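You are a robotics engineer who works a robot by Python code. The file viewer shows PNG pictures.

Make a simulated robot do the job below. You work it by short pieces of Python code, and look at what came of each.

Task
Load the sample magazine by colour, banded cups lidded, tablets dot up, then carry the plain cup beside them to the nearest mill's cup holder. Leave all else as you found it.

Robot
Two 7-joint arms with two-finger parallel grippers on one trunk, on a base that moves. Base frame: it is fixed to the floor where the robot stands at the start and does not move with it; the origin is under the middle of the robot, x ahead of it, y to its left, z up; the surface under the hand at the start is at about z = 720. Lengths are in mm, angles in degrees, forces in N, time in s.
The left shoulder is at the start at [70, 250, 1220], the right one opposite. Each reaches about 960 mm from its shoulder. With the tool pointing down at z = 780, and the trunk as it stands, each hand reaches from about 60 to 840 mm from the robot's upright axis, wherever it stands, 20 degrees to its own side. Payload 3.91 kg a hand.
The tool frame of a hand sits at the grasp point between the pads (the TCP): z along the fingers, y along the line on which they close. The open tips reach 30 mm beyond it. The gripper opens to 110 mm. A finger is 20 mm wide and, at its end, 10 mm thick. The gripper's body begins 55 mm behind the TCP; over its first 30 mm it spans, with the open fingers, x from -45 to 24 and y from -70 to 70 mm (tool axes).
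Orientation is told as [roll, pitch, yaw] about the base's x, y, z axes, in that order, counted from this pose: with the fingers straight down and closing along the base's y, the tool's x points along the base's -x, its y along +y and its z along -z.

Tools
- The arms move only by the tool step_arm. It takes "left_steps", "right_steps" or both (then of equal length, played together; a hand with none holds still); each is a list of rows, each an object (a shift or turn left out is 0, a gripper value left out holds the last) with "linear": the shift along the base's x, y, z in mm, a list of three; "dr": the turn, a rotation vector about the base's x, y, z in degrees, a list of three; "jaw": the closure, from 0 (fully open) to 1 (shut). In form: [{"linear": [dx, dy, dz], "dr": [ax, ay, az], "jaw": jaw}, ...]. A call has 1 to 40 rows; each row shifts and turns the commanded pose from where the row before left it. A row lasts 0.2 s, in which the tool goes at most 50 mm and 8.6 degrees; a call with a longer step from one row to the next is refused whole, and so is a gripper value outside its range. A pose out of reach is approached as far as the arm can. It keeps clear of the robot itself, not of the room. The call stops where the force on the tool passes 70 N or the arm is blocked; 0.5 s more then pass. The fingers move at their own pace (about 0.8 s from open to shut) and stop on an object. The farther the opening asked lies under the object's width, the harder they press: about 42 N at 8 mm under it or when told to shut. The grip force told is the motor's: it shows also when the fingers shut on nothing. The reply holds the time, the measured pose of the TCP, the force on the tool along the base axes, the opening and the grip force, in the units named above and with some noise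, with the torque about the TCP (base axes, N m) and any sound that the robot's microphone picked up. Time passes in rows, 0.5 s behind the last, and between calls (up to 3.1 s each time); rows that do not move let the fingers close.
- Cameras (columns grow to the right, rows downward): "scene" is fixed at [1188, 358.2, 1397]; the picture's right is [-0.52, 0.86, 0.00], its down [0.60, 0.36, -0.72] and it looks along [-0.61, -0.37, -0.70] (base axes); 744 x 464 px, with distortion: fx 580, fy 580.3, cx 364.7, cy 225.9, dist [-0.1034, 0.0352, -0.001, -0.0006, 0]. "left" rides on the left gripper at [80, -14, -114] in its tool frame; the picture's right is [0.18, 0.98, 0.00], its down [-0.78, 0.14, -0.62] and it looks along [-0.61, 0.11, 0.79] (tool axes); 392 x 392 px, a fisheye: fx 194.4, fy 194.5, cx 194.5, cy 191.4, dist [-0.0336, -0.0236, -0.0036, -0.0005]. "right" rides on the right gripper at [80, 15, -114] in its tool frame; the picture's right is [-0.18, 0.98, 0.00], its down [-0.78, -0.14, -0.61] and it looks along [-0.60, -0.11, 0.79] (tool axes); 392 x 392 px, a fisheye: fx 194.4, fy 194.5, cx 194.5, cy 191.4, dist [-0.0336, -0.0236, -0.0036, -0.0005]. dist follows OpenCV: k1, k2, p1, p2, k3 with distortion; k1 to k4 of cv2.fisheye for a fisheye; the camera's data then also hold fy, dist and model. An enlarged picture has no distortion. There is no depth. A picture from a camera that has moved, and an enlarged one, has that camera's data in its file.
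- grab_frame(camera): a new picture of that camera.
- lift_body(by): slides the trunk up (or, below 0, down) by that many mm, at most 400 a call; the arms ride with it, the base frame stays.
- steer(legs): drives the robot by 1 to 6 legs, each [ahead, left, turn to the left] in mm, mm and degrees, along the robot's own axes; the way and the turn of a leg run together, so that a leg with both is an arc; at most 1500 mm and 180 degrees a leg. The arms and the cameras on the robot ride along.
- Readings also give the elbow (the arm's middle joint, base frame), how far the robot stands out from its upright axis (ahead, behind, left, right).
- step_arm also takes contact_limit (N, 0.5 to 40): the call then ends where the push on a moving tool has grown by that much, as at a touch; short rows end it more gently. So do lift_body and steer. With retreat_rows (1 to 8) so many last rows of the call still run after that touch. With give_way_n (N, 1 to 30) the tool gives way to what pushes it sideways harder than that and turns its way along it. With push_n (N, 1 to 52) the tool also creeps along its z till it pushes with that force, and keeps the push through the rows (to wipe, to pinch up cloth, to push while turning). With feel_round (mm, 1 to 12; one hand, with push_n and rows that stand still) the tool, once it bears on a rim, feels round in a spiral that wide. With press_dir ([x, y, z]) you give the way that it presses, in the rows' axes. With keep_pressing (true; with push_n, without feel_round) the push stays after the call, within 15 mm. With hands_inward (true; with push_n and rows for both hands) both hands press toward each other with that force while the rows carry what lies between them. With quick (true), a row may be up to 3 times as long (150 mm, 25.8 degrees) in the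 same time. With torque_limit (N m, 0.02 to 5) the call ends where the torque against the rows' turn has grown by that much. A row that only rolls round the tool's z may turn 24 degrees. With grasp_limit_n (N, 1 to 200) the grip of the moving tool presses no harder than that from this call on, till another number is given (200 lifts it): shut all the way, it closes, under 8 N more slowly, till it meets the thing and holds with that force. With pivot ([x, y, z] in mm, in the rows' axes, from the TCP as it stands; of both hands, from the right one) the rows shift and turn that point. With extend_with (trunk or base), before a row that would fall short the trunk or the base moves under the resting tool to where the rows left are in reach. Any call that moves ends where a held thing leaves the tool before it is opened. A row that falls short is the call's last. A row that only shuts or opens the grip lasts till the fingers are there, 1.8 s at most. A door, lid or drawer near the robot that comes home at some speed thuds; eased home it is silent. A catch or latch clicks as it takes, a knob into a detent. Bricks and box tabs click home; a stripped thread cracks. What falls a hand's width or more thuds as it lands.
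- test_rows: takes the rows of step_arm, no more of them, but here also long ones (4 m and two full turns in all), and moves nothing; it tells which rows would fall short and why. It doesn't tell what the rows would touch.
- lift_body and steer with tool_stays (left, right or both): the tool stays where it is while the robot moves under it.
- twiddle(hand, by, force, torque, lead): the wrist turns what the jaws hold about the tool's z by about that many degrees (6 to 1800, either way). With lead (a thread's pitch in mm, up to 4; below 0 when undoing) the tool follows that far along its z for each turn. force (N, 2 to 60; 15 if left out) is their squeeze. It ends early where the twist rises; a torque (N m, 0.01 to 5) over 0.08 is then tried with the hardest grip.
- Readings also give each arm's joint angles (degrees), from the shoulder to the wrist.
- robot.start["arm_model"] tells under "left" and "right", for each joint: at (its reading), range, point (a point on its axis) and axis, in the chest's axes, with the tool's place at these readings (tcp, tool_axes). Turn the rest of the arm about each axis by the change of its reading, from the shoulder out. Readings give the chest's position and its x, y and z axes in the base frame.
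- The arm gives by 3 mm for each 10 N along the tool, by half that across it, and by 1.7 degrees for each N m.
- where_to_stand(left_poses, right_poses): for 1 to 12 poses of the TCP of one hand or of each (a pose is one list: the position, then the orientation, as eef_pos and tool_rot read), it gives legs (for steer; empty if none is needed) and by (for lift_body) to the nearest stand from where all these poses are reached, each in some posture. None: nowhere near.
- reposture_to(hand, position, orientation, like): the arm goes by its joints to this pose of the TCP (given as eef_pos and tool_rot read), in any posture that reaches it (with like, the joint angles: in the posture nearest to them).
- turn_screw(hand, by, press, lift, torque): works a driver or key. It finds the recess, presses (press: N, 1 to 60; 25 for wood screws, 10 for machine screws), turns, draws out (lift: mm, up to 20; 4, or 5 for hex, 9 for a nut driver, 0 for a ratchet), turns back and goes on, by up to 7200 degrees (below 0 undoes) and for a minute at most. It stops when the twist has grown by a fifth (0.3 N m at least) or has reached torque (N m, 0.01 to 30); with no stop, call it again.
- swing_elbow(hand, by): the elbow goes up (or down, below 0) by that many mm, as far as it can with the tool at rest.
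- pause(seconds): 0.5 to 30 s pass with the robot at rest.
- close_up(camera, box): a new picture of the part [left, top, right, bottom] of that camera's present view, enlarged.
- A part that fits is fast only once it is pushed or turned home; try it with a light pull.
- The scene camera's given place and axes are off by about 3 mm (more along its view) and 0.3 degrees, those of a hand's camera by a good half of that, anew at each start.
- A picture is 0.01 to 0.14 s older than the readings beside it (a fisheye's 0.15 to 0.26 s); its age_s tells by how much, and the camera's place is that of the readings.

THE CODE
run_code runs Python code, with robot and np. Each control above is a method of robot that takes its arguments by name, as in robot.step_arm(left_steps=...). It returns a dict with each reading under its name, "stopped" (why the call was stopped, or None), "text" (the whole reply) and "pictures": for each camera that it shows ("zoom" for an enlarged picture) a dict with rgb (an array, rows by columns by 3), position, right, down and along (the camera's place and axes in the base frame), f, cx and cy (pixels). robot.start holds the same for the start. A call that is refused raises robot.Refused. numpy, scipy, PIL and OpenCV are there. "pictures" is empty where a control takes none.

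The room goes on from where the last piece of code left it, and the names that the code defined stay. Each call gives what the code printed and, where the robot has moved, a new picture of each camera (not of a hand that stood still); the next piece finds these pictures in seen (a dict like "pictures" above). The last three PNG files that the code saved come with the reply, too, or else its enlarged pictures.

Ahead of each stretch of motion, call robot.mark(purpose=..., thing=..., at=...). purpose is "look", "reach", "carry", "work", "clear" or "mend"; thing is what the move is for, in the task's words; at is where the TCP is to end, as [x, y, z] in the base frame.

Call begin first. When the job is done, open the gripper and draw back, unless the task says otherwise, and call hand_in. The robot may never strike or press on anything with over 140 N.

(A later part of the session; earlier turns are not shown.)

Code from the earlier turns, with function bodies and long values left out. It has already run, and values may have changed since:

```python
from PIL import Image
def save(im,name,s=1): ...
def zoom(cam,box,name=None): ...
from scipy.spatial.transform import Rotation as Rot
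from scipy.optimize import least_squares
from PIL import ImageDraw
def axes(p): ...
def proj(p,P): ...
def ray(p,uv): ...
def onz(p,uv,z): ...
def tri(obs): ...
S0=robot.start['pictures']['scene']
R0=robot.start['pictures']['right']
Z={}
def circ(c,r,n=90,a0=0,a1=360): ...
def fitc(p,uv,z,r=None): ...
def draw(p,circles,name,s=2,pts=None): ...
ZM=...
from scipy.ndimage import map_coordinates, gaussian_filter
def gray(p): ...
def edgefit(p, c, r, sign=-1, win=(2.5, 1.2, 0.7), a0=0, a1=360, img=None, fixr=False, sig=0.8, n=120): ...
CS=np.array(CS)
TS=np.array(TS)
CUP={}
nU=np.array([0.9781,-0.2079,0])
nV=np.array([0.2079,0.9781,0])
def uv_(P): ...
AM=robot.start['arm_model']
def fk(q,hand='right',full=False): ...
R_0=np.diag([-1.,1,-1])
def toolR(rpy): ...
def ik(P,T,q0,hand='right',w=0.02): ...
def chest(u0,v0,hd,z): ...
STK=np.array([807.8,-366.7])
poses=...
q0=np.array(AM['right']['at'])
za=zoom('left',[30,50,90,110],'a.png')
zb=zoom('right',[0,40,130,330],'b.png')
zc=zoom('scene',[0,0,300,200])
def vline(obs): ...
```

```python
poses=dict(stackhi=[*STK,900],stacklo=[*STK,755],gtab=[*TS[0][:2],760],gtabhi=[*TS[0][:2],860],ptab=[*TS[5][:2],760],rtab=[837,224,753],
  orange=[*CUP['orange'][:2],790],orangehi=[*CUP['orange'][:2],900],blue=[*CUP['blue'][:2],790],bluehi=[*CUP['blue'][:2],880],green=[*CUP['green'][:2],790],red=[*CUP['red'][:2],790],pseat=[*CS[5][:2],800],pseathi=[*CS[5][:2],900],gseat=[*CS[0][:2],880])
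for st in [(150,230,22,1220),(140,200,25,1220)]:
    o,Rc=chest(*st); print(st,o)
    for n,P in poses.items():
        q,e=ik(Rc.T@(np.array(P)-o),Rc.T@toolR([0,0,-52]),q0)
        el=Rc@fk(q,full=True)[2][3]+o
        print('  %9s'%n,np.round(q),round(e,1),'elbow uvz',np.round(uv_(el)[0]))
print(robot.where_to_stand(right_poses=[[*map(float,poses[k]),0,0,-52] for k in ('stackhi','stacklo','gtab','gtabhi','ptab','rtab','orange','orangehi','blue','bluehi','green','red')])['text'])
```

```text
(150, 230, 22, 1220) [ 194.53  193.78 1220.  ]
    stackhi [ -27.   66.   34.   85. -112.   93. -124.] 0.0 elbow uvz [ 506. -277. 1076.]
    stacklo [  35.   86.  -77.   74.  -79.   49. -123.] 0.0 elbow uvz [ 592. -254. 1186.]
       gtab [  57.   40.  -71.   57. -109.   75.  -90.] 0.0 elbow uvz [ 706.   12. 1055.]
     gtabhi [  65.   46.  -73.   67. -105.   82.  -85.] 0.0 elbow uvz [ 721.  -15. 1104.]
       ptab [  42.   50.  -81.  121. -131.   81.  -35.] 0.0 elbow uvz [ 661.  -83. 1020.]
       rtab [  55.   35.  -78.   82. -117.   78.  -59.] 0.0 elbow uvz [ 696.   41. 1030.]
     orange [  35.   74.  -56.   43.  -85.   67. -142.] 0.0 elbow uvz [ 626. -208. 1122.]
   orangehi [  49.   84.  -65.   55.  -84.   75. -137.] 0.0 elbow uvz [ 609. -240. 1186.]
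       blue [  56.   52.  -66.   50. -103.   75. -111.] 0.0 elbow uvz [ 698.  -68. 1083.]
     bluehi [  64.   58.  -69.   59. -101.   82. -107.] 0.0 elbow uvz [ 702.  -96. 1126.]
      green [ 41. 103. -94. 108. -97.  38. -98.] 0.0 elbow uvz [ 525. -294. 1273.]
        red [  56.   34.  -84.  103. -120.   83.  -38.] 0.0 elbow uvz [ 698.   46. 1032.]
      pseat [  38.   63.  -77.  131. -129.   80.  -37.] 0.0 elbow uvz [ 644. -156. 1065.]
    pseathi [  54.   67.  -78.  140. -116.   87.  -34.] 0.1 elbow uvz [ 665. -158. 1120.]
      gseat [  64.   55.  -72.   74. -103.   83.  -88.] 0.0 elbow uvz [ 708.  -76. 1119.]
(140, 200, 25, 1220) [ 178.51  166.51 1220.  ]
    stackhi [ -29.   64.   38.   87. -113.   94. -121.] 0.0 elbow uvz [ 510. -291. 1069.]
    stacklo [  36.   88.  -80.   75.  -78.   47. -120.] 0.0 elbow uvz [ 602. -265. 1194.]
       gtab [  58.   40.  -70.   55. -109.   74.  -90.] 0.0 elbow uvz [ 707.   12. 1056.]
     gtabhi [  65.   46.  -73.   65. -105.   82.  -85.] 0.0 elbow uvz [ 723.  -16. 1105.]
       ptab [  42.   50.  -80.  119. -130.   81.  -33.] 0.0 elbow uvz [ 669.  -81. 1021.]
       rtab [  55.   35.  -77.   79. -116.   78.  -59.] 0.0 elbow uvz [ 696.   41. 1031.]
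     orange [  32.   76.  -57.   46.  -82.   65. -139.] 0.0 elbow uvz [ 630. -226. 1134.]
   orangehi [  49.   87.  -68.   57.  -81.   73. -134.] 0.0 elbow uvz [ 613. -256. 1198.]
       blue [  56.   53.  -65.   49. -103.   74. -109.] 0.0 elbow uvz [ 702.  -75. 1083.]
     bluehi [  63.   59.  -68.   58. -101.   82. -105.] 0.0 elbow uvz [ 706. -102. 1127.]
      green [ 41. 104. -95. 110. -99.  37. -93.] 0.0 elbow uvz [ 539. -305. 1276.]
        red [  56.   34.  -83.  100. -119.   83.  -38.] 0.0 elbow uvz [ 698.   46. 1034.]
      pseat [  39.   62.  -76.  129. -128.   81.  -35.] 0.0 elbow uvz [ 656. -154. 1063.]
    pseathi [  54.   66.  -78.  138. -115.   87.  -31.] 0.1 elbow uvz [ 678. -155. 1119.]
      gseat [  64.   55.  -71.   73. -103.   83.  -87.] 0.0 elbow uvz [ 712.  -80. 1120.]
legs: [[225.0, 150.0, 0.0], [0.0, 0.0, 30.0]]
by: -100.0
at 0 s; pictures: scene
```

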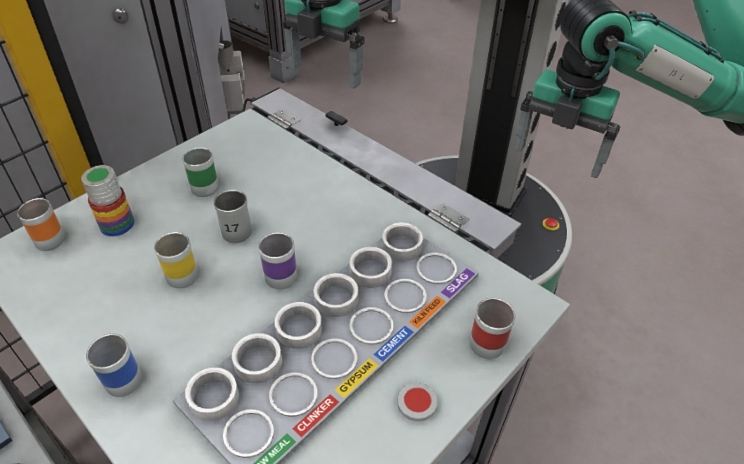

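```python
def leg_to(cur,goal):
    th=np.radians(goal[2]-cur[2]); d=Rot.from_euler('z',-cur[2],degrees=True).apply([goal[0]-cur[0],goal[1]-cur[1],0])
    k=1 if abs(th)<1e-6 else np.sin(th/2)/(th/2)
    v=Rot.from_euler('z',-th/2).apply(d)/k
    return [float(v[0]),float(v[1]),float(np.degrees(th))]
leg=leg_to([-1.6,0.6,-0.1],[198,185,26]);print(leg)
robot.mark(purpose='reach',thing='red banded cup',at=[694,260,932])
r=robot.steer(legs=[leg]); print(r['text'])
```

```text
[237.89912839080188, 136.1536364168069, 26.1]
time_s: 2.6
left_eef_pos: [479.4, 597.3, 886.1]
left_tool_rot: [0.0, 0.1, 26.1]
left_wrist_force: [0.9, 0.5, -0.1]
left_torque: [0.0, 0.01, -0.02]
left_finger_gap: 110.0
left_finger_force: 0.0
left_joint angles: [20.9, 39.8, -30.2, 125.8, 50.3, -115.2, 49.5]
left_elbow: [161.2, 718.8, 935.1]
right_eef_pos: [695.7, 260.2, 933.1]
right_tool_rot: [-0.1, 0.1, 26.1]
right_wrist_force: [0.5, 0.4, -0.4]
right_torque: [0.03, 0.01, 0.02]
right_finger_gap: 110.1
right_finger_force: 0.0
right_joint angles: [57.4, 39.3, -67.1, 118.7, -111.6, 102.3, -108.0]
right_elbow: [725.4, -101.8, 1055.6]
trunk travel left (down, up): [-655.0, 285.0]
robot x, y, heading: [204.3, 186.6, 26.1]
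stands out: [527.0, 290.0, 582.0, 568.0]
chest position: [204.0, 184.5, 1219.0]
chest axes: [[0.8978, 0.4403, -0.0029], [-0.4403, 0.8978, 0.0], [0.0026, 0.0013, 1.0]]
at 3 s; pictures: scene, right, left
```

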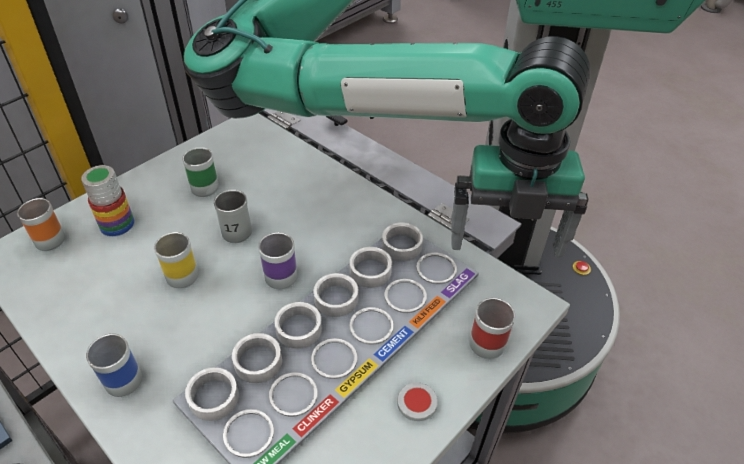

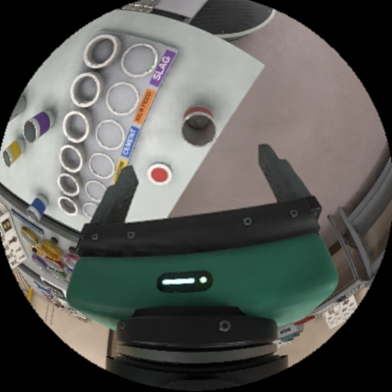

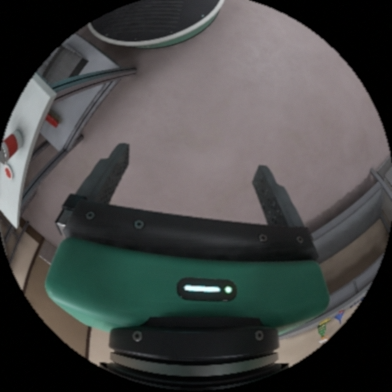

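```python
def zoom_at(cam,P,mm,name=None,base=None):
    b=base if base is not None else robot.grab_frame(camera=cam)['pictures'][cam]
    P=np.array(P,float); pts=P+mm*np.array([[1,0,0],[-1,0,0],[0,1,0],[0,-1,0],[.7,.7,0],[-.7,.7,0],[.7,-.7,0],[-.7,-.7,0]])
    uv=proj(b,pts); lo=uv.min(0);hi=uv.max(0); H,W=b['rgb'].shape[:2]
    return zoom(cam,[int(max(0,lo[0])),int(max(0,lo[1])),int(min(W,hi[0]+1)),int(min(H,hi[1]+1))],name)
b=seen['right']
zs=[zoom_at('right',P,mm,base=b) for P,mm in [(CUP['red'],40),([837,224.3,728.6],40),((CS[5]+TS[5])/2,75),((CS[3]+TS[3])/2,75),((CS[1]+TS[1])/2,75),(CUP['purple'],50)]]
for z in zs: print(z['position'],z['along'].round(4)*100,z['f'],z['cx'],z['cy'],z['rgb'].shape)
def mont(ims,name,s=1,cols=3):
    ims=[Image.fromarray(i['rgb'].astype(np.uint8)) if isinstance(i,dict) else i for i in ims]
    w=max(i.width for i in ims);h=max(i.height for i in ims); rows=(len(ims)+cols-1)//cols
    M=Image.new('RGB',(w*min(cols,len(ims)),h*rows))
    for k,i in enumerate(ims): M.paste(i,((k%cols)*w,(k//cols)*h))
    if s!=1: M=M.resize((int(M.width*s),int(M.height*s)),Image.LANCZOS)
    M.save(name)
def ov(p,circles,s=1.3,pts=None):
    draw(p,circles,'/tmp/_t.png',s,pts); return Image.open('/tmp/_t.png').copy()
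def model():
    return [(c,32.05) for c in CS]+[(c,31) for c in TS]+[(c,23.85) for c in CUP.values()]+[(np.array([837.3,224.4,728.6]),17.5)]
mont([ov(z,model()) for z in zs],'a.png')
for i in range(5):
    r=robot.grab_frame(camera='right'); print(r.get('right_eef_pos'),r.get('right_tool_rot'),r['pictures']['right']['position'])
print(r['text'])
```

```text
[ 616.3  237.4 1047.6] [ 59.1   16.64 -78.93] 1247.2 177.9 610.0 (392, 392, 3)
[ 616.3  237.4 1047.6] [ 59.1   16.64 -78.93] 1462.3 480.0 324.7 (392, 392, 3)
[ 616.3  237.4 1047.6] [ 59.1   16.64 -78.93] 200.2 429.2 429.2 (392, 392, 3)
[ 616.3  237.4 1047.6] [ 59.1   16.64 -78.93] 603.7 609.4 473.7 (392, 392, 3)
[ 616.3  237.4 1047.6] [ 59.1   16.64 -78.93] 883.6 805.7 239.6 (392, 392, 3)
[ 616.3  237.4 1047.6] [ 59.1   16.64 -78.93] 518.5 938.5 482.9 (392, 392, 3)
None None [ 616.3  237.4 1047.6]
None None [ 616.3  237.4 1047.6]
None None [ 616.3  237.4 1047.6]
None None [ 616.3  237.4 1047.6]
None None [ 616.3  237.4 1047.6]
taken
at 3 s; pictures: _t.png, a.png
```

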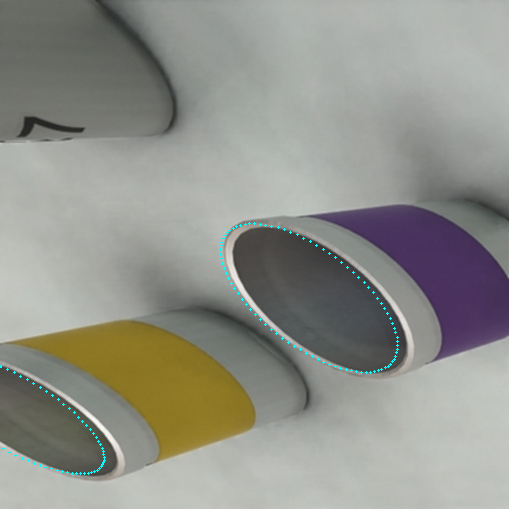

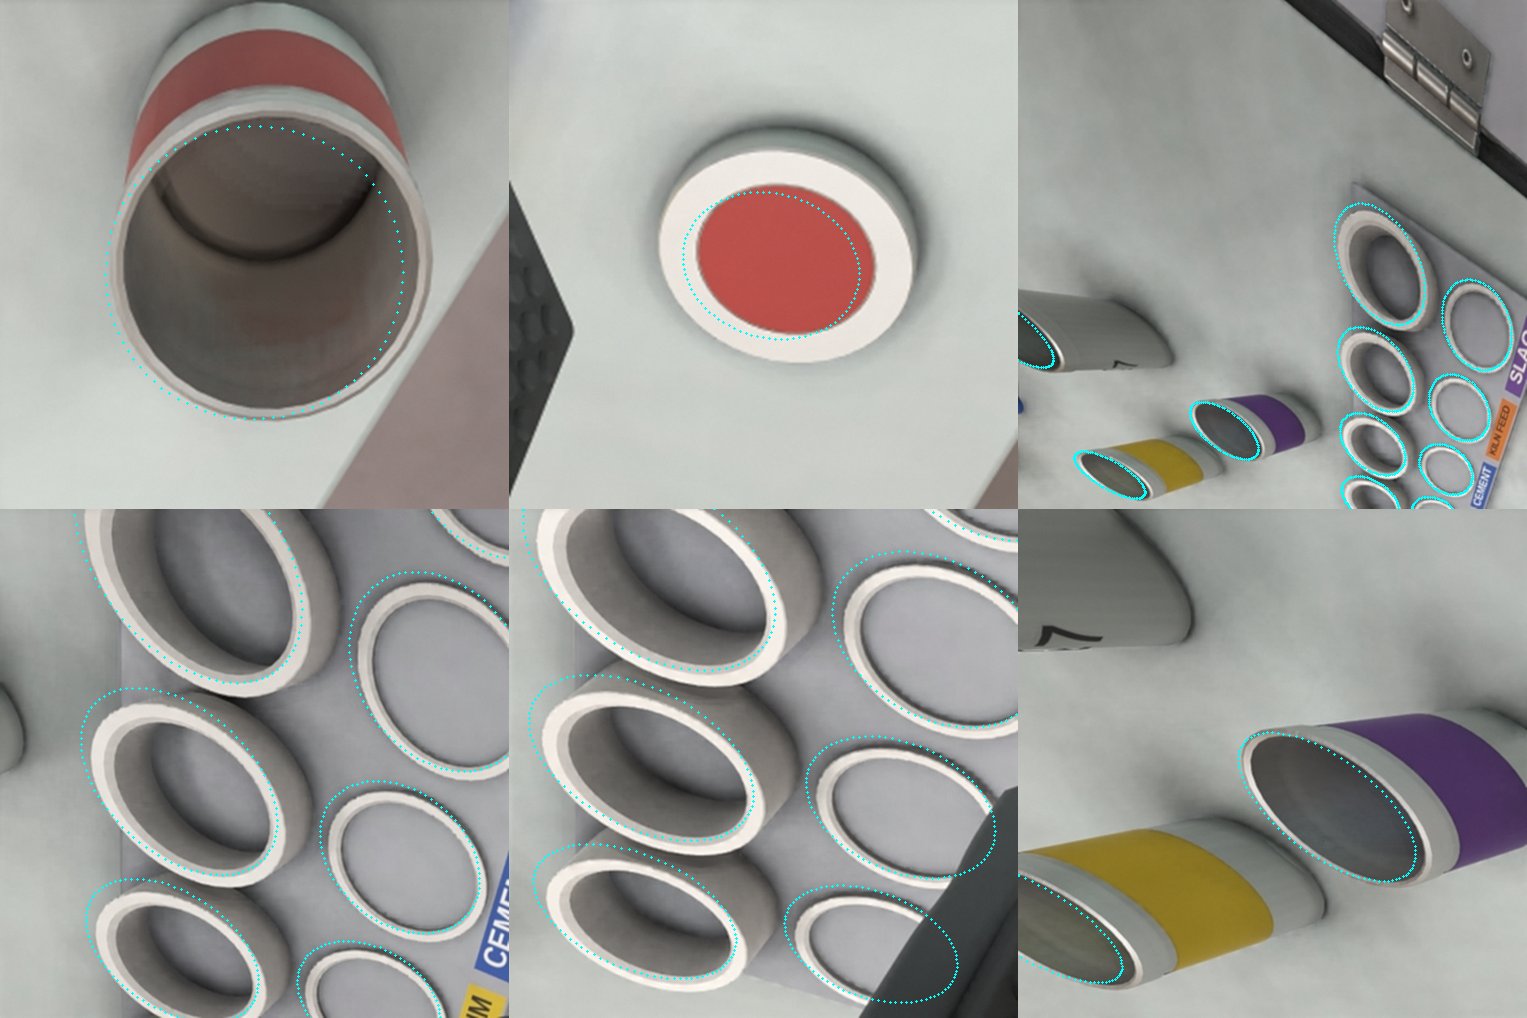

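```python
def ov(p,circles,s=1.3,pts=None):
    im=Image.fromarray(p['rgb'].astype(np.uint8)); im=im.resize((int(im.width*s),int(im.height*s)),Image.LANCZOS); d=ImageDraw.Draw(im)
    for c,r in circles:
        P=circ(c,r)
        if ((P-p['position'])@axes(p)[2]).min()<5 and p.get('model')!='fisheye': continue
        for u,v in (proj(p,P)+0.5)*s-0.5: d.ellipse([u-.8,v-.8,u+.8,v+.8],fill=(0,255,255))
    if pts is not None:
        for u,v in (proj(p,pts)+0.5)*s-0.5: d.ellipse([u-3,v-3,u+3,v+3],outline=(255,0,255))
    return im
def sat(p):
    a=p['rgb'].astype(float); return (a.max(2)-a.min(2))*2
def findc(p,c,r,sign=-1,search=6,img=None,a0=0,a1=360,step=0.75):
    g0=gray(p) if img is None else img; c=np.array(c,float)
    pxmm=p['f']/np.linalg.norm(c-p['position']); g=gaussian_filter(g0,max(0.8,0.3*pxmm))
    a=np.radians(np.linspace(a0,a1,60,endpoint=False)); D=np.stack([np.cos(a),np.sin(a),0*a],1); best=(-1e9,c)
    for dx in np.arange(-search,search+.01,step):
        for dy in np.arange(-search,search+.01,step):
            cc=c+[dx,dy,0]; u1=proj(p,cc+D*(r-.6));u2=proj(p,cc+D*(r+.6))
            d=(map_coordinates(g,u2.T[::-1],order=1,mode='nearest')-map_coordinates(g,u1.T[::-1],order=1,mode='nearest'))
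            d=np.abs(d) if sign==0 else d*sign
            s=np.clip(d,-25,25).mean()
            if s>best[0]: best=(s,cc)
    cc,rr,e,n=edgefit(p,best[1],r,sign,win=(1.3,0.9),img=img,a0=a0,a1=a1)
    return cc,rr,e,n
CAL={'scene':np.zeros(6),'right':np.zeros(6),'left':np.zeros(6)}
def corr(p,cam,d=None):
    d=CAL[cam] if d is None else d; A=axes(p); q=dict(p)
    q['position']=np.asarray(p['position'],float)+d[:3]@A
    A2=Rot.from_rotvec(np.radians(d[3:])).as_matrix().T@A
    q['right'],q['down'],q['along']=A2; return q
OBS=[]   # (cam, rawpic(no rgb), key, uv, weight)
def addobs(cam,p,key,c,r,sign=-1,search=3,img=None,w=1.0,a0=0,a1=360,verbose=True):
    q=corr(p,cam); cc,rr,e,n=findc(q,c,r,sign,search,img,a0,a1)
    good=(e<0.25 and n>60 and abs(rr-r)<0.9)
    if verbose: print(cam,key,'d',(cc-c)[:2],'r',rr,'e',e,n,'' if good else 'REJECT')
    if good:
        uv=proj(q,circ(cc,rr,12,0,330)); OBS.append((cam,{k:v for k,v in p.items() if k!='rgb'},key,uv,w))
    return cc,rr,good
for i in range(6):
    addobs('scene',ZM[i],'cs%d'%i,CS[i],32,search=0.75); addobs('scene',ZM[i],'ts%d'%i,TS[i],31,search=0.75)
for n in CUP: addobs('scene',Z[n],'cup_'+n,CUP[n],23.85,+1,search=0.75,w=0.5)
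TABR=np.array([837.3,224.4,728.6])
addobs('scene',Z['tab'],'tabred',TABR,17.5,-1,img=sat(Z['tab']))
addobs('scene',Z['stack'],'stacktop',np.array([807.8,-366.7,827.5]),17.5,-1,img=sat(Z['stack']))
addobs('right',zs[0],'cup_red',CUP['red'],23.85,+1,search=6,w=0.5)
addobs('right',zs[1],'tabred',TABR,17.5,-1,img=sat(zs[1]),search=6)
addobs('right',zs[5],'cup_purple',CUP['purple'],23.85,+1,search=7,w=0.3)
for i in range(1,6):
    for k,C,rr in (('cs',CS,32),('ts',TS,31)):
        z=zoom_at('right',C[i],48,base=b); addobs('right',z,k+str(i),C[i],rr,search=9)
```

```text
scene cs0 d [0. 0.] r 32.12 e 0.05 105 
scene ts0 d [-0. -0.] r 31.04 e 0.04 120 
scene cs1 d [-0. -0.] r 32.11 e 0.05 120 
scene ts1 d [0. 0.] r 31.02 e 0.05 120 
scene cs2 d [ 0. -0.] r 32.09 e 0.05 119 
scene ts2 d [ 0. -0.] r 31.01 e 0.05 120 
scene cs3 d [ 0.01 -0.  ] r 32.08 e 0.06 119 
scene ts3 d [0. 0.] r 31.0 e 0.05 120 
scene cs4 d [-0. -0.] r 32.05 e 0.05 120 
scene ts4 d [ 0. -0.] r 30.98 e 0.09 120 
scene cs5 d [0. 0.] r 32.01 e 0.09 120 
scene ts5 d [-0. -0.] r 30.96 e 0.09 120 
scene cup_green d [ 0.02 -0.04] r 23.77 e 0.05 120 
scene cup_plain d [-0.03 -0.02] r 23.82 e 0.09 120 
scene cup_yellow d [-0.01  0.01] r 23.88 e 0.08 120 
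scene cup_purple d [0. 0.] r 23.84 e 0.09 120 
scene cup_orange d [-0. -0.] r 23.89 e 0.09 120 
scene cup_blue d [ 0. -0.] r 23.91 e 0.13 120 
scene cup_red d [-0.    0.01] r 23.8 e 0.1 120 
scene tabred d [-0.54 -0.14] r 17.4 e 0.01 120 
scene stacktop d [-0.36 -0.29] r 17.39 e 0.04 120 
right cup_red d [-2.31  2.06] r 23.63 e 0.04 118 
right tabred d [-2.35  2.58] r 17.4 e 0.0 120 
right cup_purple d [-0.31  3.16] r 23.61 e 0.04 120 
right cs1 d [5.51 2.37] r 32.18 e 0.09 120 
right ts1 d [4.32 3.01] r 31.23 e 0.04 87 
right cs2 d [4.98 2.36] r 32.24 e 0.08 120 
right ts2 d [3.65 2.8 ] r 31.13 e 0.06 120 
right cs3 d [4.3  2.23] r 32.21 e 0.04 120 
right ts3 d [3.01 2.64] r 31.06 e 0.05 120 
right cs4 d [3.55 2.09] r 32.2 e 0.05 119 
right ts4 d [2.44 2.6 ] r 31.1 e 0.05 120 
right cs5 d [2.6  1.81] r 32.19 e 0.09 118 
right ts5 d [1.73 2.39] r 31.06 e 0.05 120
at 3 s; pictures: 049_zoom.png, 050_zoom.png, 051_zoom.png
```

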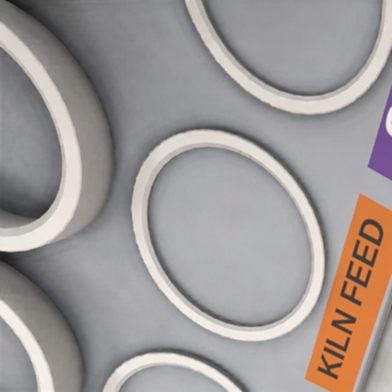

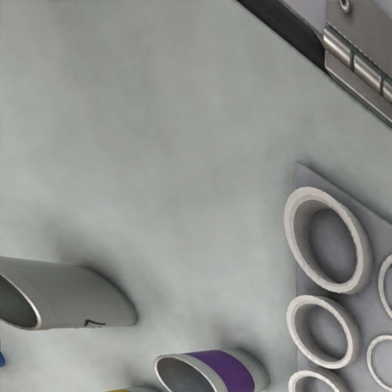

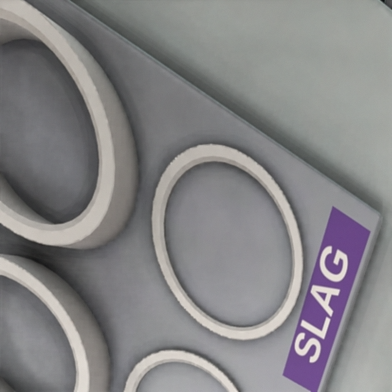

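```python
INIT={**{'cs%d'%i:CS[i].copy() for i in range(6)},**{'ts%d'%i:TS[i].copy() for i in range(6)},**{'cup_'+n:CUP[n].copy() for n in CUP},'tabred':TABR.copy(),'stacktop':np.array([807.8,-366.7,827.5])}
def grp(k):
    return 'cs' if k[:2]=='cs' else 'ts' if k[:2]=='ts' else 'cup' if k[:4]=='cup_' else k
EXTRA=[]  # functions of (W,cal)->residual list
W={}
def ba(verbose=True):
    keys=sorted({o[2] for o in OBS}); gs=sorted({grp(k) for k in keys})
    cen=[]
    for cam,p,k,uv,w in OBS:
        P=onz(corr(p,cam),uv,INIT[k][2]).mean(0); cen.append(proj(corr(p,cam),P)[0])
    poses=sorted({tuple(np.round(o[1]['position'],1)) for o in OBS if o[0]!='scene'})
    x0=np.r_[CAL['scene'],CAL['right'],[np.mean([INIT[k][2] for k in keys if grp(k)==g]) for g in gs],np.ravel([INIT[k][:2] for k in keys]),np.zeros(6*len(poses))]
    def un(x):
        cal={'scene':x[:6],'right':x[6:12]}; zz=dict(zip(gs,x[12:12+len(gs)])); o=12+len(gs)
        Wd={k:np.r_[x[o+2*i:o+2*i+2],zz[grp(k)]] for i,k in enumerate(keys)}; o+=2*len(keys)
        return cal,Wd,x[o:].reshape(-1,6)
    pre=[(axes(p),np.array([(c[0]-p['cx'])/p['f'],(c[1]-p['cy'])/p['f'],1.]),poses.index(tuple(np.round(p['position'],1))) if cam!='scene' else None) for (cam,p,k,uv,w),c in zip(OBS,cen)]
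    def f(x,parts=False):
        cal,Wd,pn=un(x); res=[]
        Rs=Rot.from_rotvec(np.radians(cal['scene'][3:])).as_matrix(); Rp=[Rot.from_rotvec(np.radians(cal['right'][3:]+e[3:])).as_matrix() for e in pn]
        for (cam,p,k,uv,w),(A,d,pi) in zip(OBS,pre):
            t=cal[cam][:3]+(pn[pi][:3] if pi is not None else 0); Rm=Rs if pi is None else Rp[pi]
            c=Rm.T@(A@(Wd[k]-p['position'])-t); dn=d/np.linalg.norm(d)
            res.append(np.cross(c,dn)*w/0.15)
        if parts: return res
        res=list(np.ravel(res))+list(cal['scene']/[3,3,5,.3,.3,.3])+list(cal['right']/[1.7,1.7,2,.17,.17,.17])+list((pn/[.3,.3,.3,.05,.05,.05]).ravel())
        for e in EXTRA: res+=list(e(Wd,cal))
        return np.array(res)
    s=least_squares(f,x0,loss='soft_l1',f_scale=2.0); cal,Wd,pn=un(s.x)
    CAL.update(cal); W.update(Wd); cov=np.linalg.pinv(s.jac.T@s.jac); sd=np.sqrt(np.diag(cov))
    if verbose:
        print('scene',cal['scene'],'right',cal['right'],'sd right',sd[6:12]); print('pose noise',pn)
        print({g:(round(s.x[12+i],2),round(sd[12+i],2)) for i,g in enumerate(gs)})
        print('res mm',np.round([np.linalg.norm(r)*0.15/o[4] for r,o in zip(f(s.x,True),OBS)],2))
        for i,k in enumerate(keys): print(k,Wd[k],'d',Wd[k]-INIT[k],'sd',sd[12+len(gs)+2*i:12+len(gs)+2*i+2])
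EXTRA.append(lambda W,c:[(W['cs0'][2]-W['tabred'][2]-19.4)/1.0,(W['cup_red'][2]-W['tabred'][2]-63)/1.5,(W['stacktop'][2]-W['tabred'][2]-99)/1.5,(W['tabred'][2]-728.6)/3])
ba()
```

```text
scene [ 0.31  0.    0.96 -0.04  0.16 -0.3 ] right [-0.08  0.11  0.03  0.    0.03  0.06] sd right [1.57 1.55 1.73 0.11 0.13 0.15]
pose noise [[-0.    0.    0.    0.    0.    0.01]]
{'cs': (np.float64(752.38), np.float64(2.08)), 'cup': (np.float64(791.33), np.float64(1.93)), 'stacktop': (np.float64(827.69), np.float64(2.6)), 'tabred': (np.float64(728.69), np.float64(2.12)), 'ts': (np.float64(733.88), np.float64(2.14))}
res mm [0.   0.   0.05 0.03 0.05 0.02 0.06 0.04 0.06 0.03 0.05 0.02 0.   0.   0.   0.02 0.   0.   0.01 0.04 0.   0.01 0.04 0.07 0.04 0.04 0.04 0.02 0.05
 0.03 0.04 0.02 0.04 0.01]
cs0 [970.4    5.93 752.38] d [0.39 6.43 4.38] sd [2.41 2.25]
cs1 [898.29  20.78 752.38] d [0.93 5.98 4.38] sd [2.15 2.15]
cs2 [826.22  35.77 752.38] d [1.54 5.69 4.38] sd [1.94 2.08]
cs3 [754.12  50.67 752.38] d [2.02 5.33 4.38] sd [1.81 2.02]
cs4 [681.99  65.62 752.38] d [2.42 4.97 4.38] sd [1.78 1.99]
cs5 [609.76  80.38 752.38] d [2.66 4.54 4.38] sd [1.87 1.98]
cup_blue [1013.32 -119.12  791.33] d [-0.72  4.82 -0.17] sd [2.72 2.89]
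cup_green [ 659.36 -295.32  791.33] d [ 1.13  5.03 -0.17] sd [2.62 3.9 ]
cup_orange [ 896.83 -427.52  791.33] d [ 0.9   7.67 -0.17] sd [2.92 4.82]
cup_plain [ 716.52 -171.42  791.33] d [ 0.25  4.16 -0.17] sd [2.25 3.12]
cup_purple [755.49 -50.38 791.33] d [-0.46  3.45 -0.17] sd [1.96 2.45]
cup_red [704.58 268.84 791.33] d [-2.2   2.29 -0.17] sd [1.67 1.69]
cup_yellow [ 835.59 -181.06  791.33] d [ 0.06  4.72 -0.17] sd [2.32 3.17]
stacktop [ 808.91 -360.03  827.69] d [1.11 6.67 0.19] sd [2.79 5.3 ]
tabred [834.89 227.19 728.69] d [-2.41  2.79  0.09] sd [1.84 1.72]
ts0 [984.54  74.15 733.88] d [-0.21  5.43  3.88] sd [2.41 2.04]
ts1 [912.5   89.08 733.88] d [0.3  5.1  3.88] sd [2.14 1.96]
ts2 [840.29 103.92 733.88] d [0.68 4.74 3.88] sd [1.91 1.89]
ts3 [768.12 118.82 733.88] d [1.02 4.42 3.88] sd [1.77 1.84]
ts4 [696.04 133.79 733.88] d [1.38 4.16 3.88] sd [1.73 1.82]
ts5 [623.86 148.64 733.88] d [1.6  3.83 3.88] sd [1.8  1.82]
at 3 s; pictures: none, as the robot has not moved
```

```python
EXTRA[0]=lambda W,c:[(W['cup_red'][2]-W['tabred'][2]-63)/1.5,(W['stacktop'][2]-W['tabred'][2]-99)/1.5,(W['tabred'][2]-728.6)/3]
ba(False)
ST={'right':dict(P=np.array([695.7,260.2,933.1]),rpy=np.array([-0.1,0.1,26.1]),gap=110.),'left':dict(P=np.array([479.4,597.3,886.1]),rpy=np.array([0,0.1,26.1]),gap=110.)}
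LOG=[]
def upd(r,show=True,hand='right'):
    global last; last=r
    for h in ('right','left'):
        if h+'_eef_pos' in r:
            ST[h]['P']=np.array(r[h+'_eef_pos'],float); ST[h]['rpy']=np.array(r[h+'_tool_rot'],float); ST[h]['gap']=r[h+'_finger_gap']
    if 'right' in r.get('pictures',{}): LOG.append((ST['right']['P'].copy(),ST['right']['rpy'].copy(),{k:v for k,v in r['pictures']['right'].items() if k!='rgb'}))
    if show:
        h=hand; print('t',r['time_s'],'P',ST[h]['P'],'rpy',ST[h]['rpy'],'F',r[h+'_wrist_force'],'gap',r[h+'_finger_gap'],'grip',r[h+'_finger_force'],'q',np.round(r[h+'_joint angles']),'elb',np.round(uv_(np.array(r[h+'_elbow']))[0]),'stopped',r['stopped'])
        known=('time_s','left_','right_','trunk','robot x','stands','chest')
        ex=[l for l in r['text'].split('\n') if l.strip() and not l.startswith(known)]
        if ex: print('  >>',ex)
    return r
def jaw(gap): return float(np.clip(1-gap/110,0,1))
def curve(pts,rad):
    pts=[np.array(p,float) for p in pts]; out=[pts[0]]
    for i in range(1,len(pts)-1):
        a,b,c=pts[i-1:i+2]; la=np.linalg.norm(a-b); lc=np.linalg.norm(c-b); rr=rad[i-1] if hasattr(rad,'__len__') else rad
        ra=min(rr,la*(0.999 if i==1 else .5)); rc=min(rr,lc*(0.999 if i==len(pts)-2 else .5))
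        p0=b+(a-b)/max(la,1e-9)*ra; p2=b+(c-b)/max(lc,1e-9)*rc
        out+=[(1-t)**2*p0+2*t*(1-t)*b+t*t*p2 for t in np.linspace(0,1,15)]
    out.append(pts[-1]); return np.array(out)
def plan(way,rpy=None,gap=None,hand='right',rad=35,vmax=46,acc=14,v0=4,v1=3,gap_span=(0,1),rot_span=(0,1),start=None,nmin=1):
    s0=ST[hand] if start is None else start
    C=curve([s0['P']]+list(way),rad); s=np.r_[0,np.cumsum(np.linalg.norm(np.diff(C,axis=0),axis=1))]; L=max(s[-1],1e-6)
    ss=np.linspace(0,L,400); v=np.minimum(vmax,np.minimum(np.sqrt(v0**2+2*acc*ss),np.sqrt(v1**2+2*acc*(L-ss))))
    tt=np.r_[0,np.cumsum(np.diff(ss)/((v[1:]+v[:-1])/2))]
    rv=np.zeros(3) if rpy is None else np.degrees(Rot.from_matrix((toolR(rpy) if np.ndim(rpy)==1 else rpy)@toolR(s0['rpy']).T).as_rotvec())
    n=int(max(nmin,np.ceil(tt[-1]),np.ceil(np.linalg.norm(rv)/8.3/(rot_span[1]-rot_span[0]))))
    f=np.linspace(0,1,n+1); sk=np.interp(f*tt[-1],tt,ss); Pk=np.stack([np.interp(sk,s,C[:,i]) for i in range(3)],1)
    fr=np.clip((f-rot_span[0])/(rot_span[1]-rot_span[0]),0,1); rows=[]
    for k in range(n):
        row={'linear':[float(x) for x in Pk[k+1]-Pk[k]],'dr':[float(x) for x in rv*(fr[k+1]-fr[k])]}
        if gap is not None and f[k+1]>gap_span[0]: row['jaw']=jaw(gap)
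        rows.append(row)
    return rows
def go(rows,hand='right',show=True,**kw): return upd(robot.step_arm(**{hand+'_steps':rows},**kw),show,hand)
YAW=-52; RPY=[0,0,YAW]
c=W['cup_red']; tgt=[c[0],c[1],835]
rows=plan([tgt],RPY,gap=78); print(len(rows)); print(robot.test_rows(right_steps=rows)['text'])
robot.mark(purpose='reach',thing='red banded cup',at=[float(c[0]),float(c[1]),785.])
go(rows);
```

```text
10
every row is in reach
t 5.5 P [702.8 267.5 836.3] rpy [ -0.2  -0.1 -51.9] F [0.1, 1.3, 0.1] gap 77.8 grip 0.1 q [  46.   36.  -66.  111. -124.   97.  -37.] elb [699.  45. 991.] stopped None
  >> ["right joints allow a turn about the tool's z of: [220.0, -140.0]"]
at 6 s; pictures: scene, right
```

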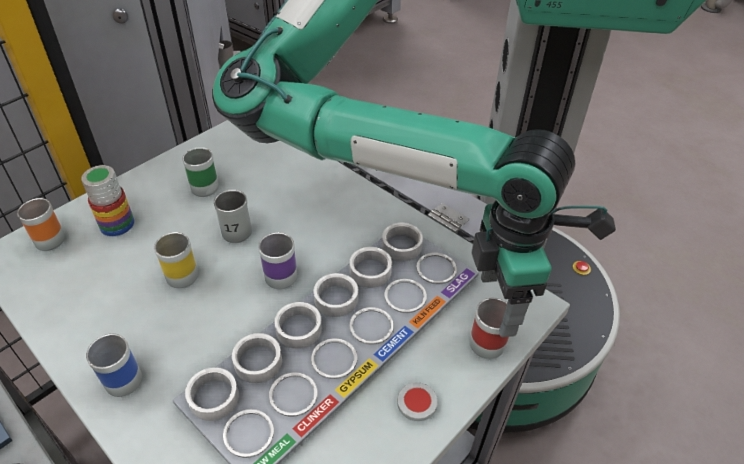

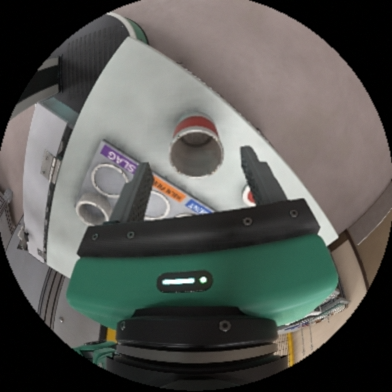

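```python
b=seen['right']
RAD=lambda k: 32 if k[:2]=='cs' else 30.95 if k[:2]=='ts' else 23.7 if k[:4]=='cup_' else 17.4
def obs_hand(keys,b,search=3,name='a.png'):
    ims=[]
    for k in keys:
        c=W[k]; z=zoom_at('right',c,RAD(k)+14,base=b)
        isdot=k[:3] in('tab','sta')
        cc,rr,good=addobs('right',z,k,c,RAD(k),+1 if k[:4]=='cup_' else -1,search,img=sat(z) if isdot else None,w=0.5 if k[:4]=='cup_' else 1)
        ims.append(ov(corr(z,'right'),[(cc,rr)],1))
    mont(ims,name)
for k in W: INIT[k]=W[k].copy()
obs_hand(['cup_red','ts5','cs5'],b)
ba()
def tool_from_cam(p):
    # nominal mount
    A=axes(p); M=np.array([[-0.1787,0.9839,0],[-0.7754,-0.14,-0.6157],[-0.6057,-0.1109,0.788]])
    return A
for P,rpy,p in LOG+[(np.array(robot.start['right_eef_pos']),np.array(robot.start['right_tool_rot']),R0),(np.array([695.7,260.2,933.1]),np.array([-0.1,0.1,26.1]),zs[0])]:
    T=toolR(rpy); print(T.T@(p['position']-P),(axes(p)@T).ravel()*100)
```

```text
right cup_red d [ 0.76 -1.05] r 23.52 e 0.04 120 
right ts5 d [ 1.38 -0.38] r 30.74 e 0.04 97 
right cs5 d [1.61 0.26] r 31.71 e 0.04 83 
scene [-1.5  -0.64 -2.15 -0.04  0.13 -0.3 ] right [-1.11 -0.61 -0.92 -0.   -0.03 -0.01] sd right [0.68 1.07 1.46 0.1  0.13 0.14]
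pose noise [[-0.02 -0.08  0.12  0.01  0.02  0.  ]
 [-0.01  0.06 -0.14 -0.01 -0.02 -0.  ]]
{'cs': (np.float64(751.21), np.float64(1.94)), 'cup': (np.float64(790.29), np.float64(1.82)), 'stacktop': (np.float64(826.13), np.float64(2.49)), 'tabred': (np.float64(727.13), np.float64(1.99)), 'ts': (np.float64(732.54), np.float64(1.99))}
res mm [0.   0.   0.05 0.04 0.05 0.03 0.05 0.05 0.05 0.02 0.03 0.02 0.   0.   0.   0.02 0.   0.   0.11 0.02 0.   0.07 0.02 0.05 0.04 0.05 0.04 0.02 0.04
 0.04 0.04 0.02 0.08 0.01 0.16 0.02 0.08]
cs0 [971.86   3.   751.21] d [ 1.2  -2.32 -1.18] sd [1.49 1.64]
cs1 [899.33  17.91 751.21] d [ 0.88 -2.28 -1.18] sd [1.2 1.5]
cs2 [826.83  32.96 751.21] d [ 0.53 -2.24 -1.18] sd [0.96 1.39]
cs3 [754.29  47.93 751.21] d [ 0.18 -2.2  -1.18] sd [0.82 1.3 ]
cs4 [681.74  62.94 751.21] d [-0.16 -2.15 -1.18] sd [0.82 1.24]
cs5 [609.13  77.79 751.21] d [-0.46 -2.09 -1.18] sd [0.99 1.21]
cup_blue [1015.05 -122.87  790.29] d [ 1.48 -2.86 -0.97] sd [1.85 2.35]
cup_green [ 659.02 -300.29  790.29] d [ 0.11 -3.65 -0.97] sd [2.05 3.35]
cup_orange [ 897.97 -433.27  790.29] d [ 1.2  -4.11 -0.97] sd [2.23 4.29]
cup_plain [ 716.49 -175.59  790.29] d [ 0.22 -3.15 -0.97] sd [1.55 2.55]
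cup_purple [755.69 -53.79 790.29] d [ 0.26 -2.65 -0.97] sd [1.1  1.82]
cup_red [704.2  267.27 790.29] d [-0.31 -1.28 -0.97] sd [0.5 0.5]
cup_yellow [ 836.27 -185.25  790.29] d [ 0.74 -3.17 -0.97] sd [1.54 2.61]
stacktop [ 808.98 -366.31  826.13] d [ 0.48 -4.44 -1.25] sd [2.21 4.77]
tabred [835.39 225.46 727.13] d [ 0.43 -1.33 -1.25] sd [0.75 0.69]
ts0 [986.04  71.6  732.54] d [ 1.24 -1.98 -1.23] sd [1.47 1.38]
ts1 [913.57  86.59 732.54] d [ 0.9  -1.94 -1.23] sd [1.16 1.23]
ts2 [840.93 101.49 732.54] d [ 0.55 -1.9  -1.23] sd [0.89 1.11]
ts3 [768.32 116.46 732.54] d [ 0.2  -1.86 -1.23] sd [0.7  1.01]
ts4 [695.82 131.49 732.54] d [-0.14 -1.82 -1.23] sd [0.68 0.94]
ts5 [623.22 146.39 732.54] d [-0.47 -1.79 -1.23] sd [0.85 0.9 ]
[  79.9    14.1  -113.98] [-17.86  98.39   0.29 -77.54 -13.9  -61.6  -60.57 -11.23  78.78]
[  81.53   14.26 -114.38] [-17.88  98.39  -0.1  -77.56 -14.16 -61.51 -60.54 -10.92  78.84]
at 6 s; pictures: a.png
```

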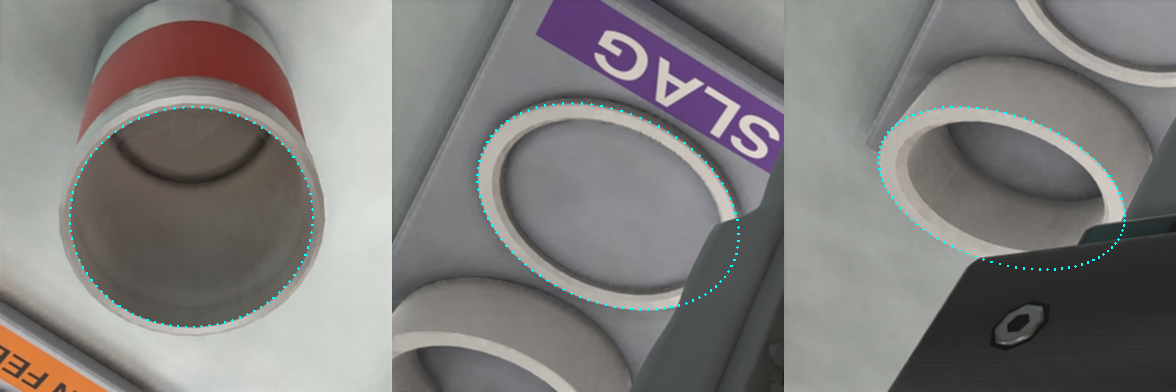

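```python
ph,th=np.radians(10.3),np.radians(38.0)
MR=np.array([[-np.sin(ph),np.cos(ph),0],[-np.cos(ph)*np.cos(th),-np.sin(ph)*np.cos(th),-np.sin(th)],[-np.cos(ph)*np.sin(th),-np.sin(ph)*np.sin(th),np.cos(th)]])
MP=np.array([80,14.6,-114.])
def tool_from_cam(p):
    T=axes(p).T@MR; P=np.asarray(p['position'])-T@MP
    return P,Rot.from_matrix(T@R_0.T).as_euler('xyz',degrees=True)
def sync(show=True):
    global b
    b=robot.grab_frame(camera='right')['pictures']['right']; P,rpy=tool_from_cam(b)
    if show: print('  cam-derived P',P,'rpy',rpy,'minus reading',P-ST['right']['P'])
    ST['right']['P']=P; ST['right']['rpy']=rpy; return b
print(tool_from_cam(R0),tool_from_cam(zs[0])); sync()
c=W['cup_red']
go(plan([[c[0],c[1],785]],RPY,vmax=25,acc=8)+[{'jaw':1.0}],grasp_limit_n=25); sync();
```

```text
(array([ 478.19, -149.62,  932.61]), array([-0.07,  0.01,  0.01])) (array([694.37, 259.3 , 933.43]), array([-0.04,  0.13, 26.1 ]))
  cam-derived P [703.26 268.09 835.92] rpy [ -0.15   0.02 -52.03] minus reading [ 0.46  0.59 -0.38]
t 8.0 P [703.9 266.4 785. ] rpy [ -0.1  -0.3 -52.1] F [0.3, 0.3, -0.5] gap 51.2 grip 24.7 q [  43.   36.  -69.  107. -128.   92.  -39.] elb [689.  41. 980.] stopped None
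  >> ["right joints allow a turn about the tool's z of: [240.0, -140.0]"]
  cam-derived P [703.78 265.83 784.26] rpy [ -0.01  -0.12 -52.08] minus reading [-0.12 -0.57 -0.74]
at 8 s; pictures: scene, right
```

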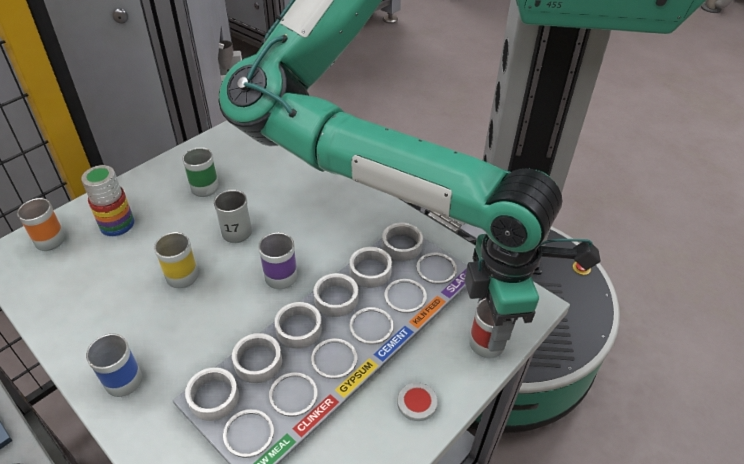

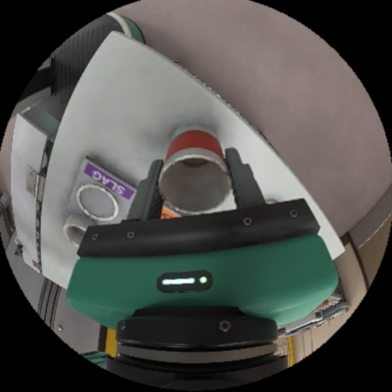

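```python
def inhand(ztop,r,sign,b,img=False,a0=0,a1=360,search=3,name='a.png'):
    P,rpy=tool_from_cam(b); T=toolR(rpy); c=np.r_[P[:2],ztop]
    z=zoom_at('right',c,r+14,base=b); q=corr(z,'right')
    cc,rr,e,n=findc(q,c,r,sign,search,sat(z) if img else None,a0,a1)
    ov(q,[(cc,rr)],1.5).save(name); off=T.T@(cc-P)
    print('in hand (tool axes)',off,'r',rr,'e',e,n,'world',cc); return off,z
off,z=inhand(790.3,23.6,+1,b)
zz=zoom_at('scene',[704,267,770],55,'b.png',base=S0)
```

```text
in hand (tool axes) [ 1.43 -0.45 -6.04] r 23.79 e 0.1 110 world [702.54 266.68 790.3 ]
at 8 s; pictures: a.png, b.png
```

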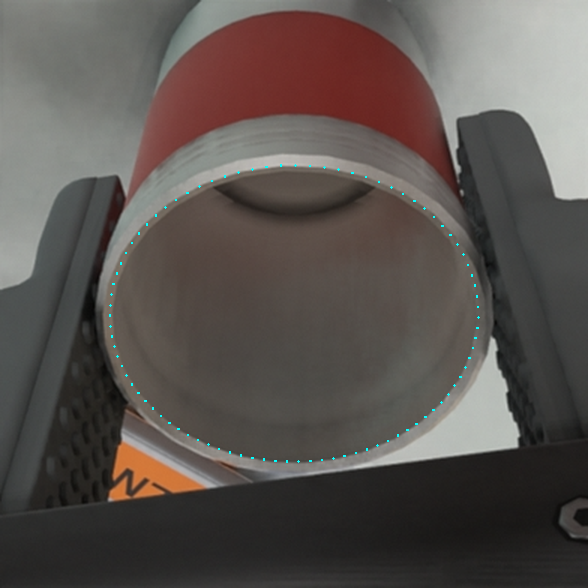

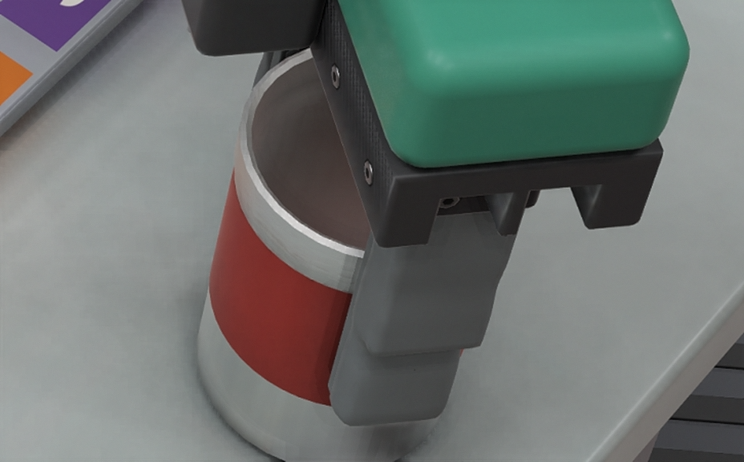

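```python
TY=toolR(RPY)
def over(seat,offx,z): 
    o=TY@np.array([offx,0,0]); return np.array([seat[0]-o[0],seat[1]-o[1],z])
P=ST['right']['P']; t=over(W['cs1'],1.4,826)
robot.mark(purpose='carry',thing='red banded cup',at=[float(t[0]),float(t[1]),795.])
rows=plan([[P[0],P[1],852],[t[0],t[1],852],t],RPY,rad=[45,25]); print(len(rows),t)
go(rows); sync();
```

```text
12 [900.19  16.81 826.  ]
t 10.9 P [902.8  18.8 826.7] rpy [  0.2   0.1 -52. ] F [0.5, -0.4, -2.8] gap 51.2 grip 25.0 q [  44.   62.  -58.   92. -110.   81.  -76.] elb [ 698. -114. 1083.] stopped None
  >> ["right joints allow a turn about the tool's z of: [280.0, -90.0]"]
  cam-derived P [902.76  17.8  827.83] rpy [  0.36  -0.02 -51.98] minus reading [-0.04 -1.    1.13]
at 11 s; pictures: scene, right
```

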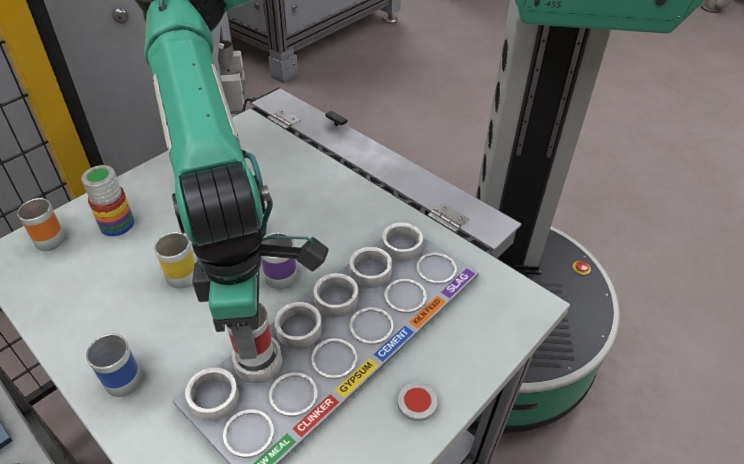

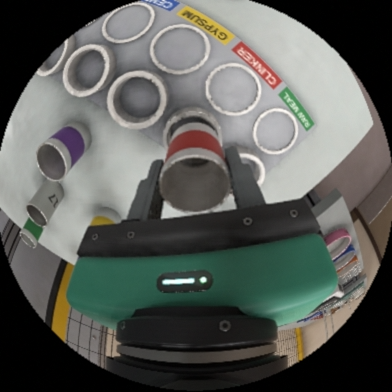

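```python
obs_hand(['ts0','ts1','ts2','ts3','cs2','cs3','cup_purple','cup_plain','cup_green'],b,search=5,name='c.png')
ba()
P,rpy=tool_from_cam(b)
off,z=inhand(P[2]+6.0,23.6,+1,b)
zz=zoom_at('scene',W['cs1']+[0,0,20],60,base=S0)
print('seat',W['cs1'])
cc=P+toolR(rpy)@off
cb=P+toolR(rpy)@(off+[0,0,71])
ov(corr(zz,'scene'),[(W['cs1'],32),(cb-[0,0,-3],25),(cb+[0,0,24],25.4)],2).save('b.png'); print(cb)
```

```text
right ts0 d [0.05 0.33] r 30.92 e 0.05 120 
right ts1 d [-0.15  0.29] r 30.79 e 0.05 120 
right ts2 d [0.03 0.24] r 30.79 e 0.04 120 
right ts3 d [0.14 0.09] r 30.8 e 0.05 120 
right cs2 d [0.12 0.22] r 31.86 e 0.05 118 
right cs3 d [0.12 0.12] r 31.86 e 0.08 119 
right cup_purple d [0.34 0.22] r 23.83 e 0.05 120 
right cup_plain d [ 0.4  -0.09] r 23.71 e 0.05 117 
right cup_green d [ 0.44 -0.58] r 23.59 e 0.15 118 
scene [-0.98 -0.92 -1.95 -0.07  0.09 -0.34] right [-1.2  -0.49 -0.75  0.03 -0.02 -0.01] sd right [0.52 1.01 1.27 0.07 0.08 0.08]
pose noise [[-0.03 -0.08  0.13  0.02  0.03 -0.01]
 [ 0.01  0.05 -0.15 -0.02 -0.02 -0.01]
 [-0.02  0.01  0.    0.   -0.01  0.02]]
{'cs': (np.float64(751.01), np.float64(1.56)), 'cup': (np.float64(790.27), np.float64(1.55)), 'stacktop': (np.float64(826.05), np.float64(2.17)), 'tabred': (np.float64(727.05), np.float64(1.56)), 'ts': (np.float64(732.38), np.float64(1.56))}
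res mm [0.   0.03 0.05 0.03 0.05 0.01 0.05 0.03 0.06 0.03 0.05 0.02 0.07 0.03 0.   0.01 0.   0.   0.09 0.03 0.   0.09 0.03 0.16 0.04 0.06 0.04 0.04 0.06
 0.04 0.04 0.03 0.08 0.02 0.18 0.02 0.08 0.04 0.08 0.04 0.03 0.   0.03 0.08 0.03 0.08]
cs0 [971.94   3.2  751.01] d [ 1.28 -2.12 -1.37] sd [0.68 0.65]
cs1 [899.39  18.06 751.01] d [ 0.94 -2.13 -1.37] sd [0.59 0.55]
cs2 [826.91  33.06 751.01] d [ 0.61 -2.14 -1.37] sd [0.5  0.48]
cs3 [754.37  47.96 751.01] d [ 0.26 -2.16 -1.37] sd [0.44 0.45]
cs4 [681.84  62.91 751.01] d [-0.06 -2.17 -1.37] sd [0.41 0.45]
cs5 [609.21  77.71 751.01] d [-0.38 -2.16 -1.37] sd [0.41 0.46]
cup_blue [1015.29 -122.49  790.27] d [ 1.73 -2.49 -0.99] sd [0.85 0.93]
cup_green [ 659.77 -300.03  790.27] d [ 0.86 -3.38 -0.99] sd [1.01 1.25]
cup_orange [ 898.61 -432.75  790.27] d [ 1.85 -3.59 -0.99] sd [1.11 1.77]
cup_plain [ 717.01 -175.37  790.27] d [ 0.74 -2.93 -0.99] sd [0.77 0.88]
cup_purple [755.99 -53.61 790.27] d [ 0.56 -2.47 -0.99] sd [0.57 0.6 ]
cup_red [704.19 267.26 790.27] d [-0.32 -1.3  -0.99] sd [0.46 0.48]
cup_yellow [ 836.68 -184.95  790.27] d [ 1.15 -2.86 -0.99] sd [0.81 0.95]
stacktop [ 809.57 -365.95  826.05] d [ 1.06 -4.08 -1.33] sd [1.41 2.5 ]
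tabred [835.3  225.56 727.05] d [ 0.34 -1.23 -1.33] sd [0.51 0.5 ]
ts0 [986.09  71.83 732.38] d [ 1.29 -1.76 -1.39] sd [0.67 0.6 ]
ts1 [913.51  86.77 732.38] d [ 0.84 -1.76 -1.39] sd [0.57 0.53]
ts2 [840.94 101.63 732.38] d [ 0.56 -1.77 -1.39] sd [0.49 0.47]
ts3 [768.37 116.51 732.38] d [ 0.25 -1.81 -1.39] sd [0.43 0.44]
ts4 [695.87 131.5  732.38] d [-0.09 -1.82 -1.39] sd [0.4  0.43]
ts5 [623.27 146.33 732.38] d [-0.42 -1.85 -1.39] sd [0.4  0.45]
in hand (tool axes) [ 1.34 -0.43 -6.  ] r 23.71 e 0.1 120 world [901.56  18.57 833.83]
seat [899.39  18.06 751.01]
[901.92  18.83 762.83]
at 11 s; pictures: c.png, a.png, b.png
```

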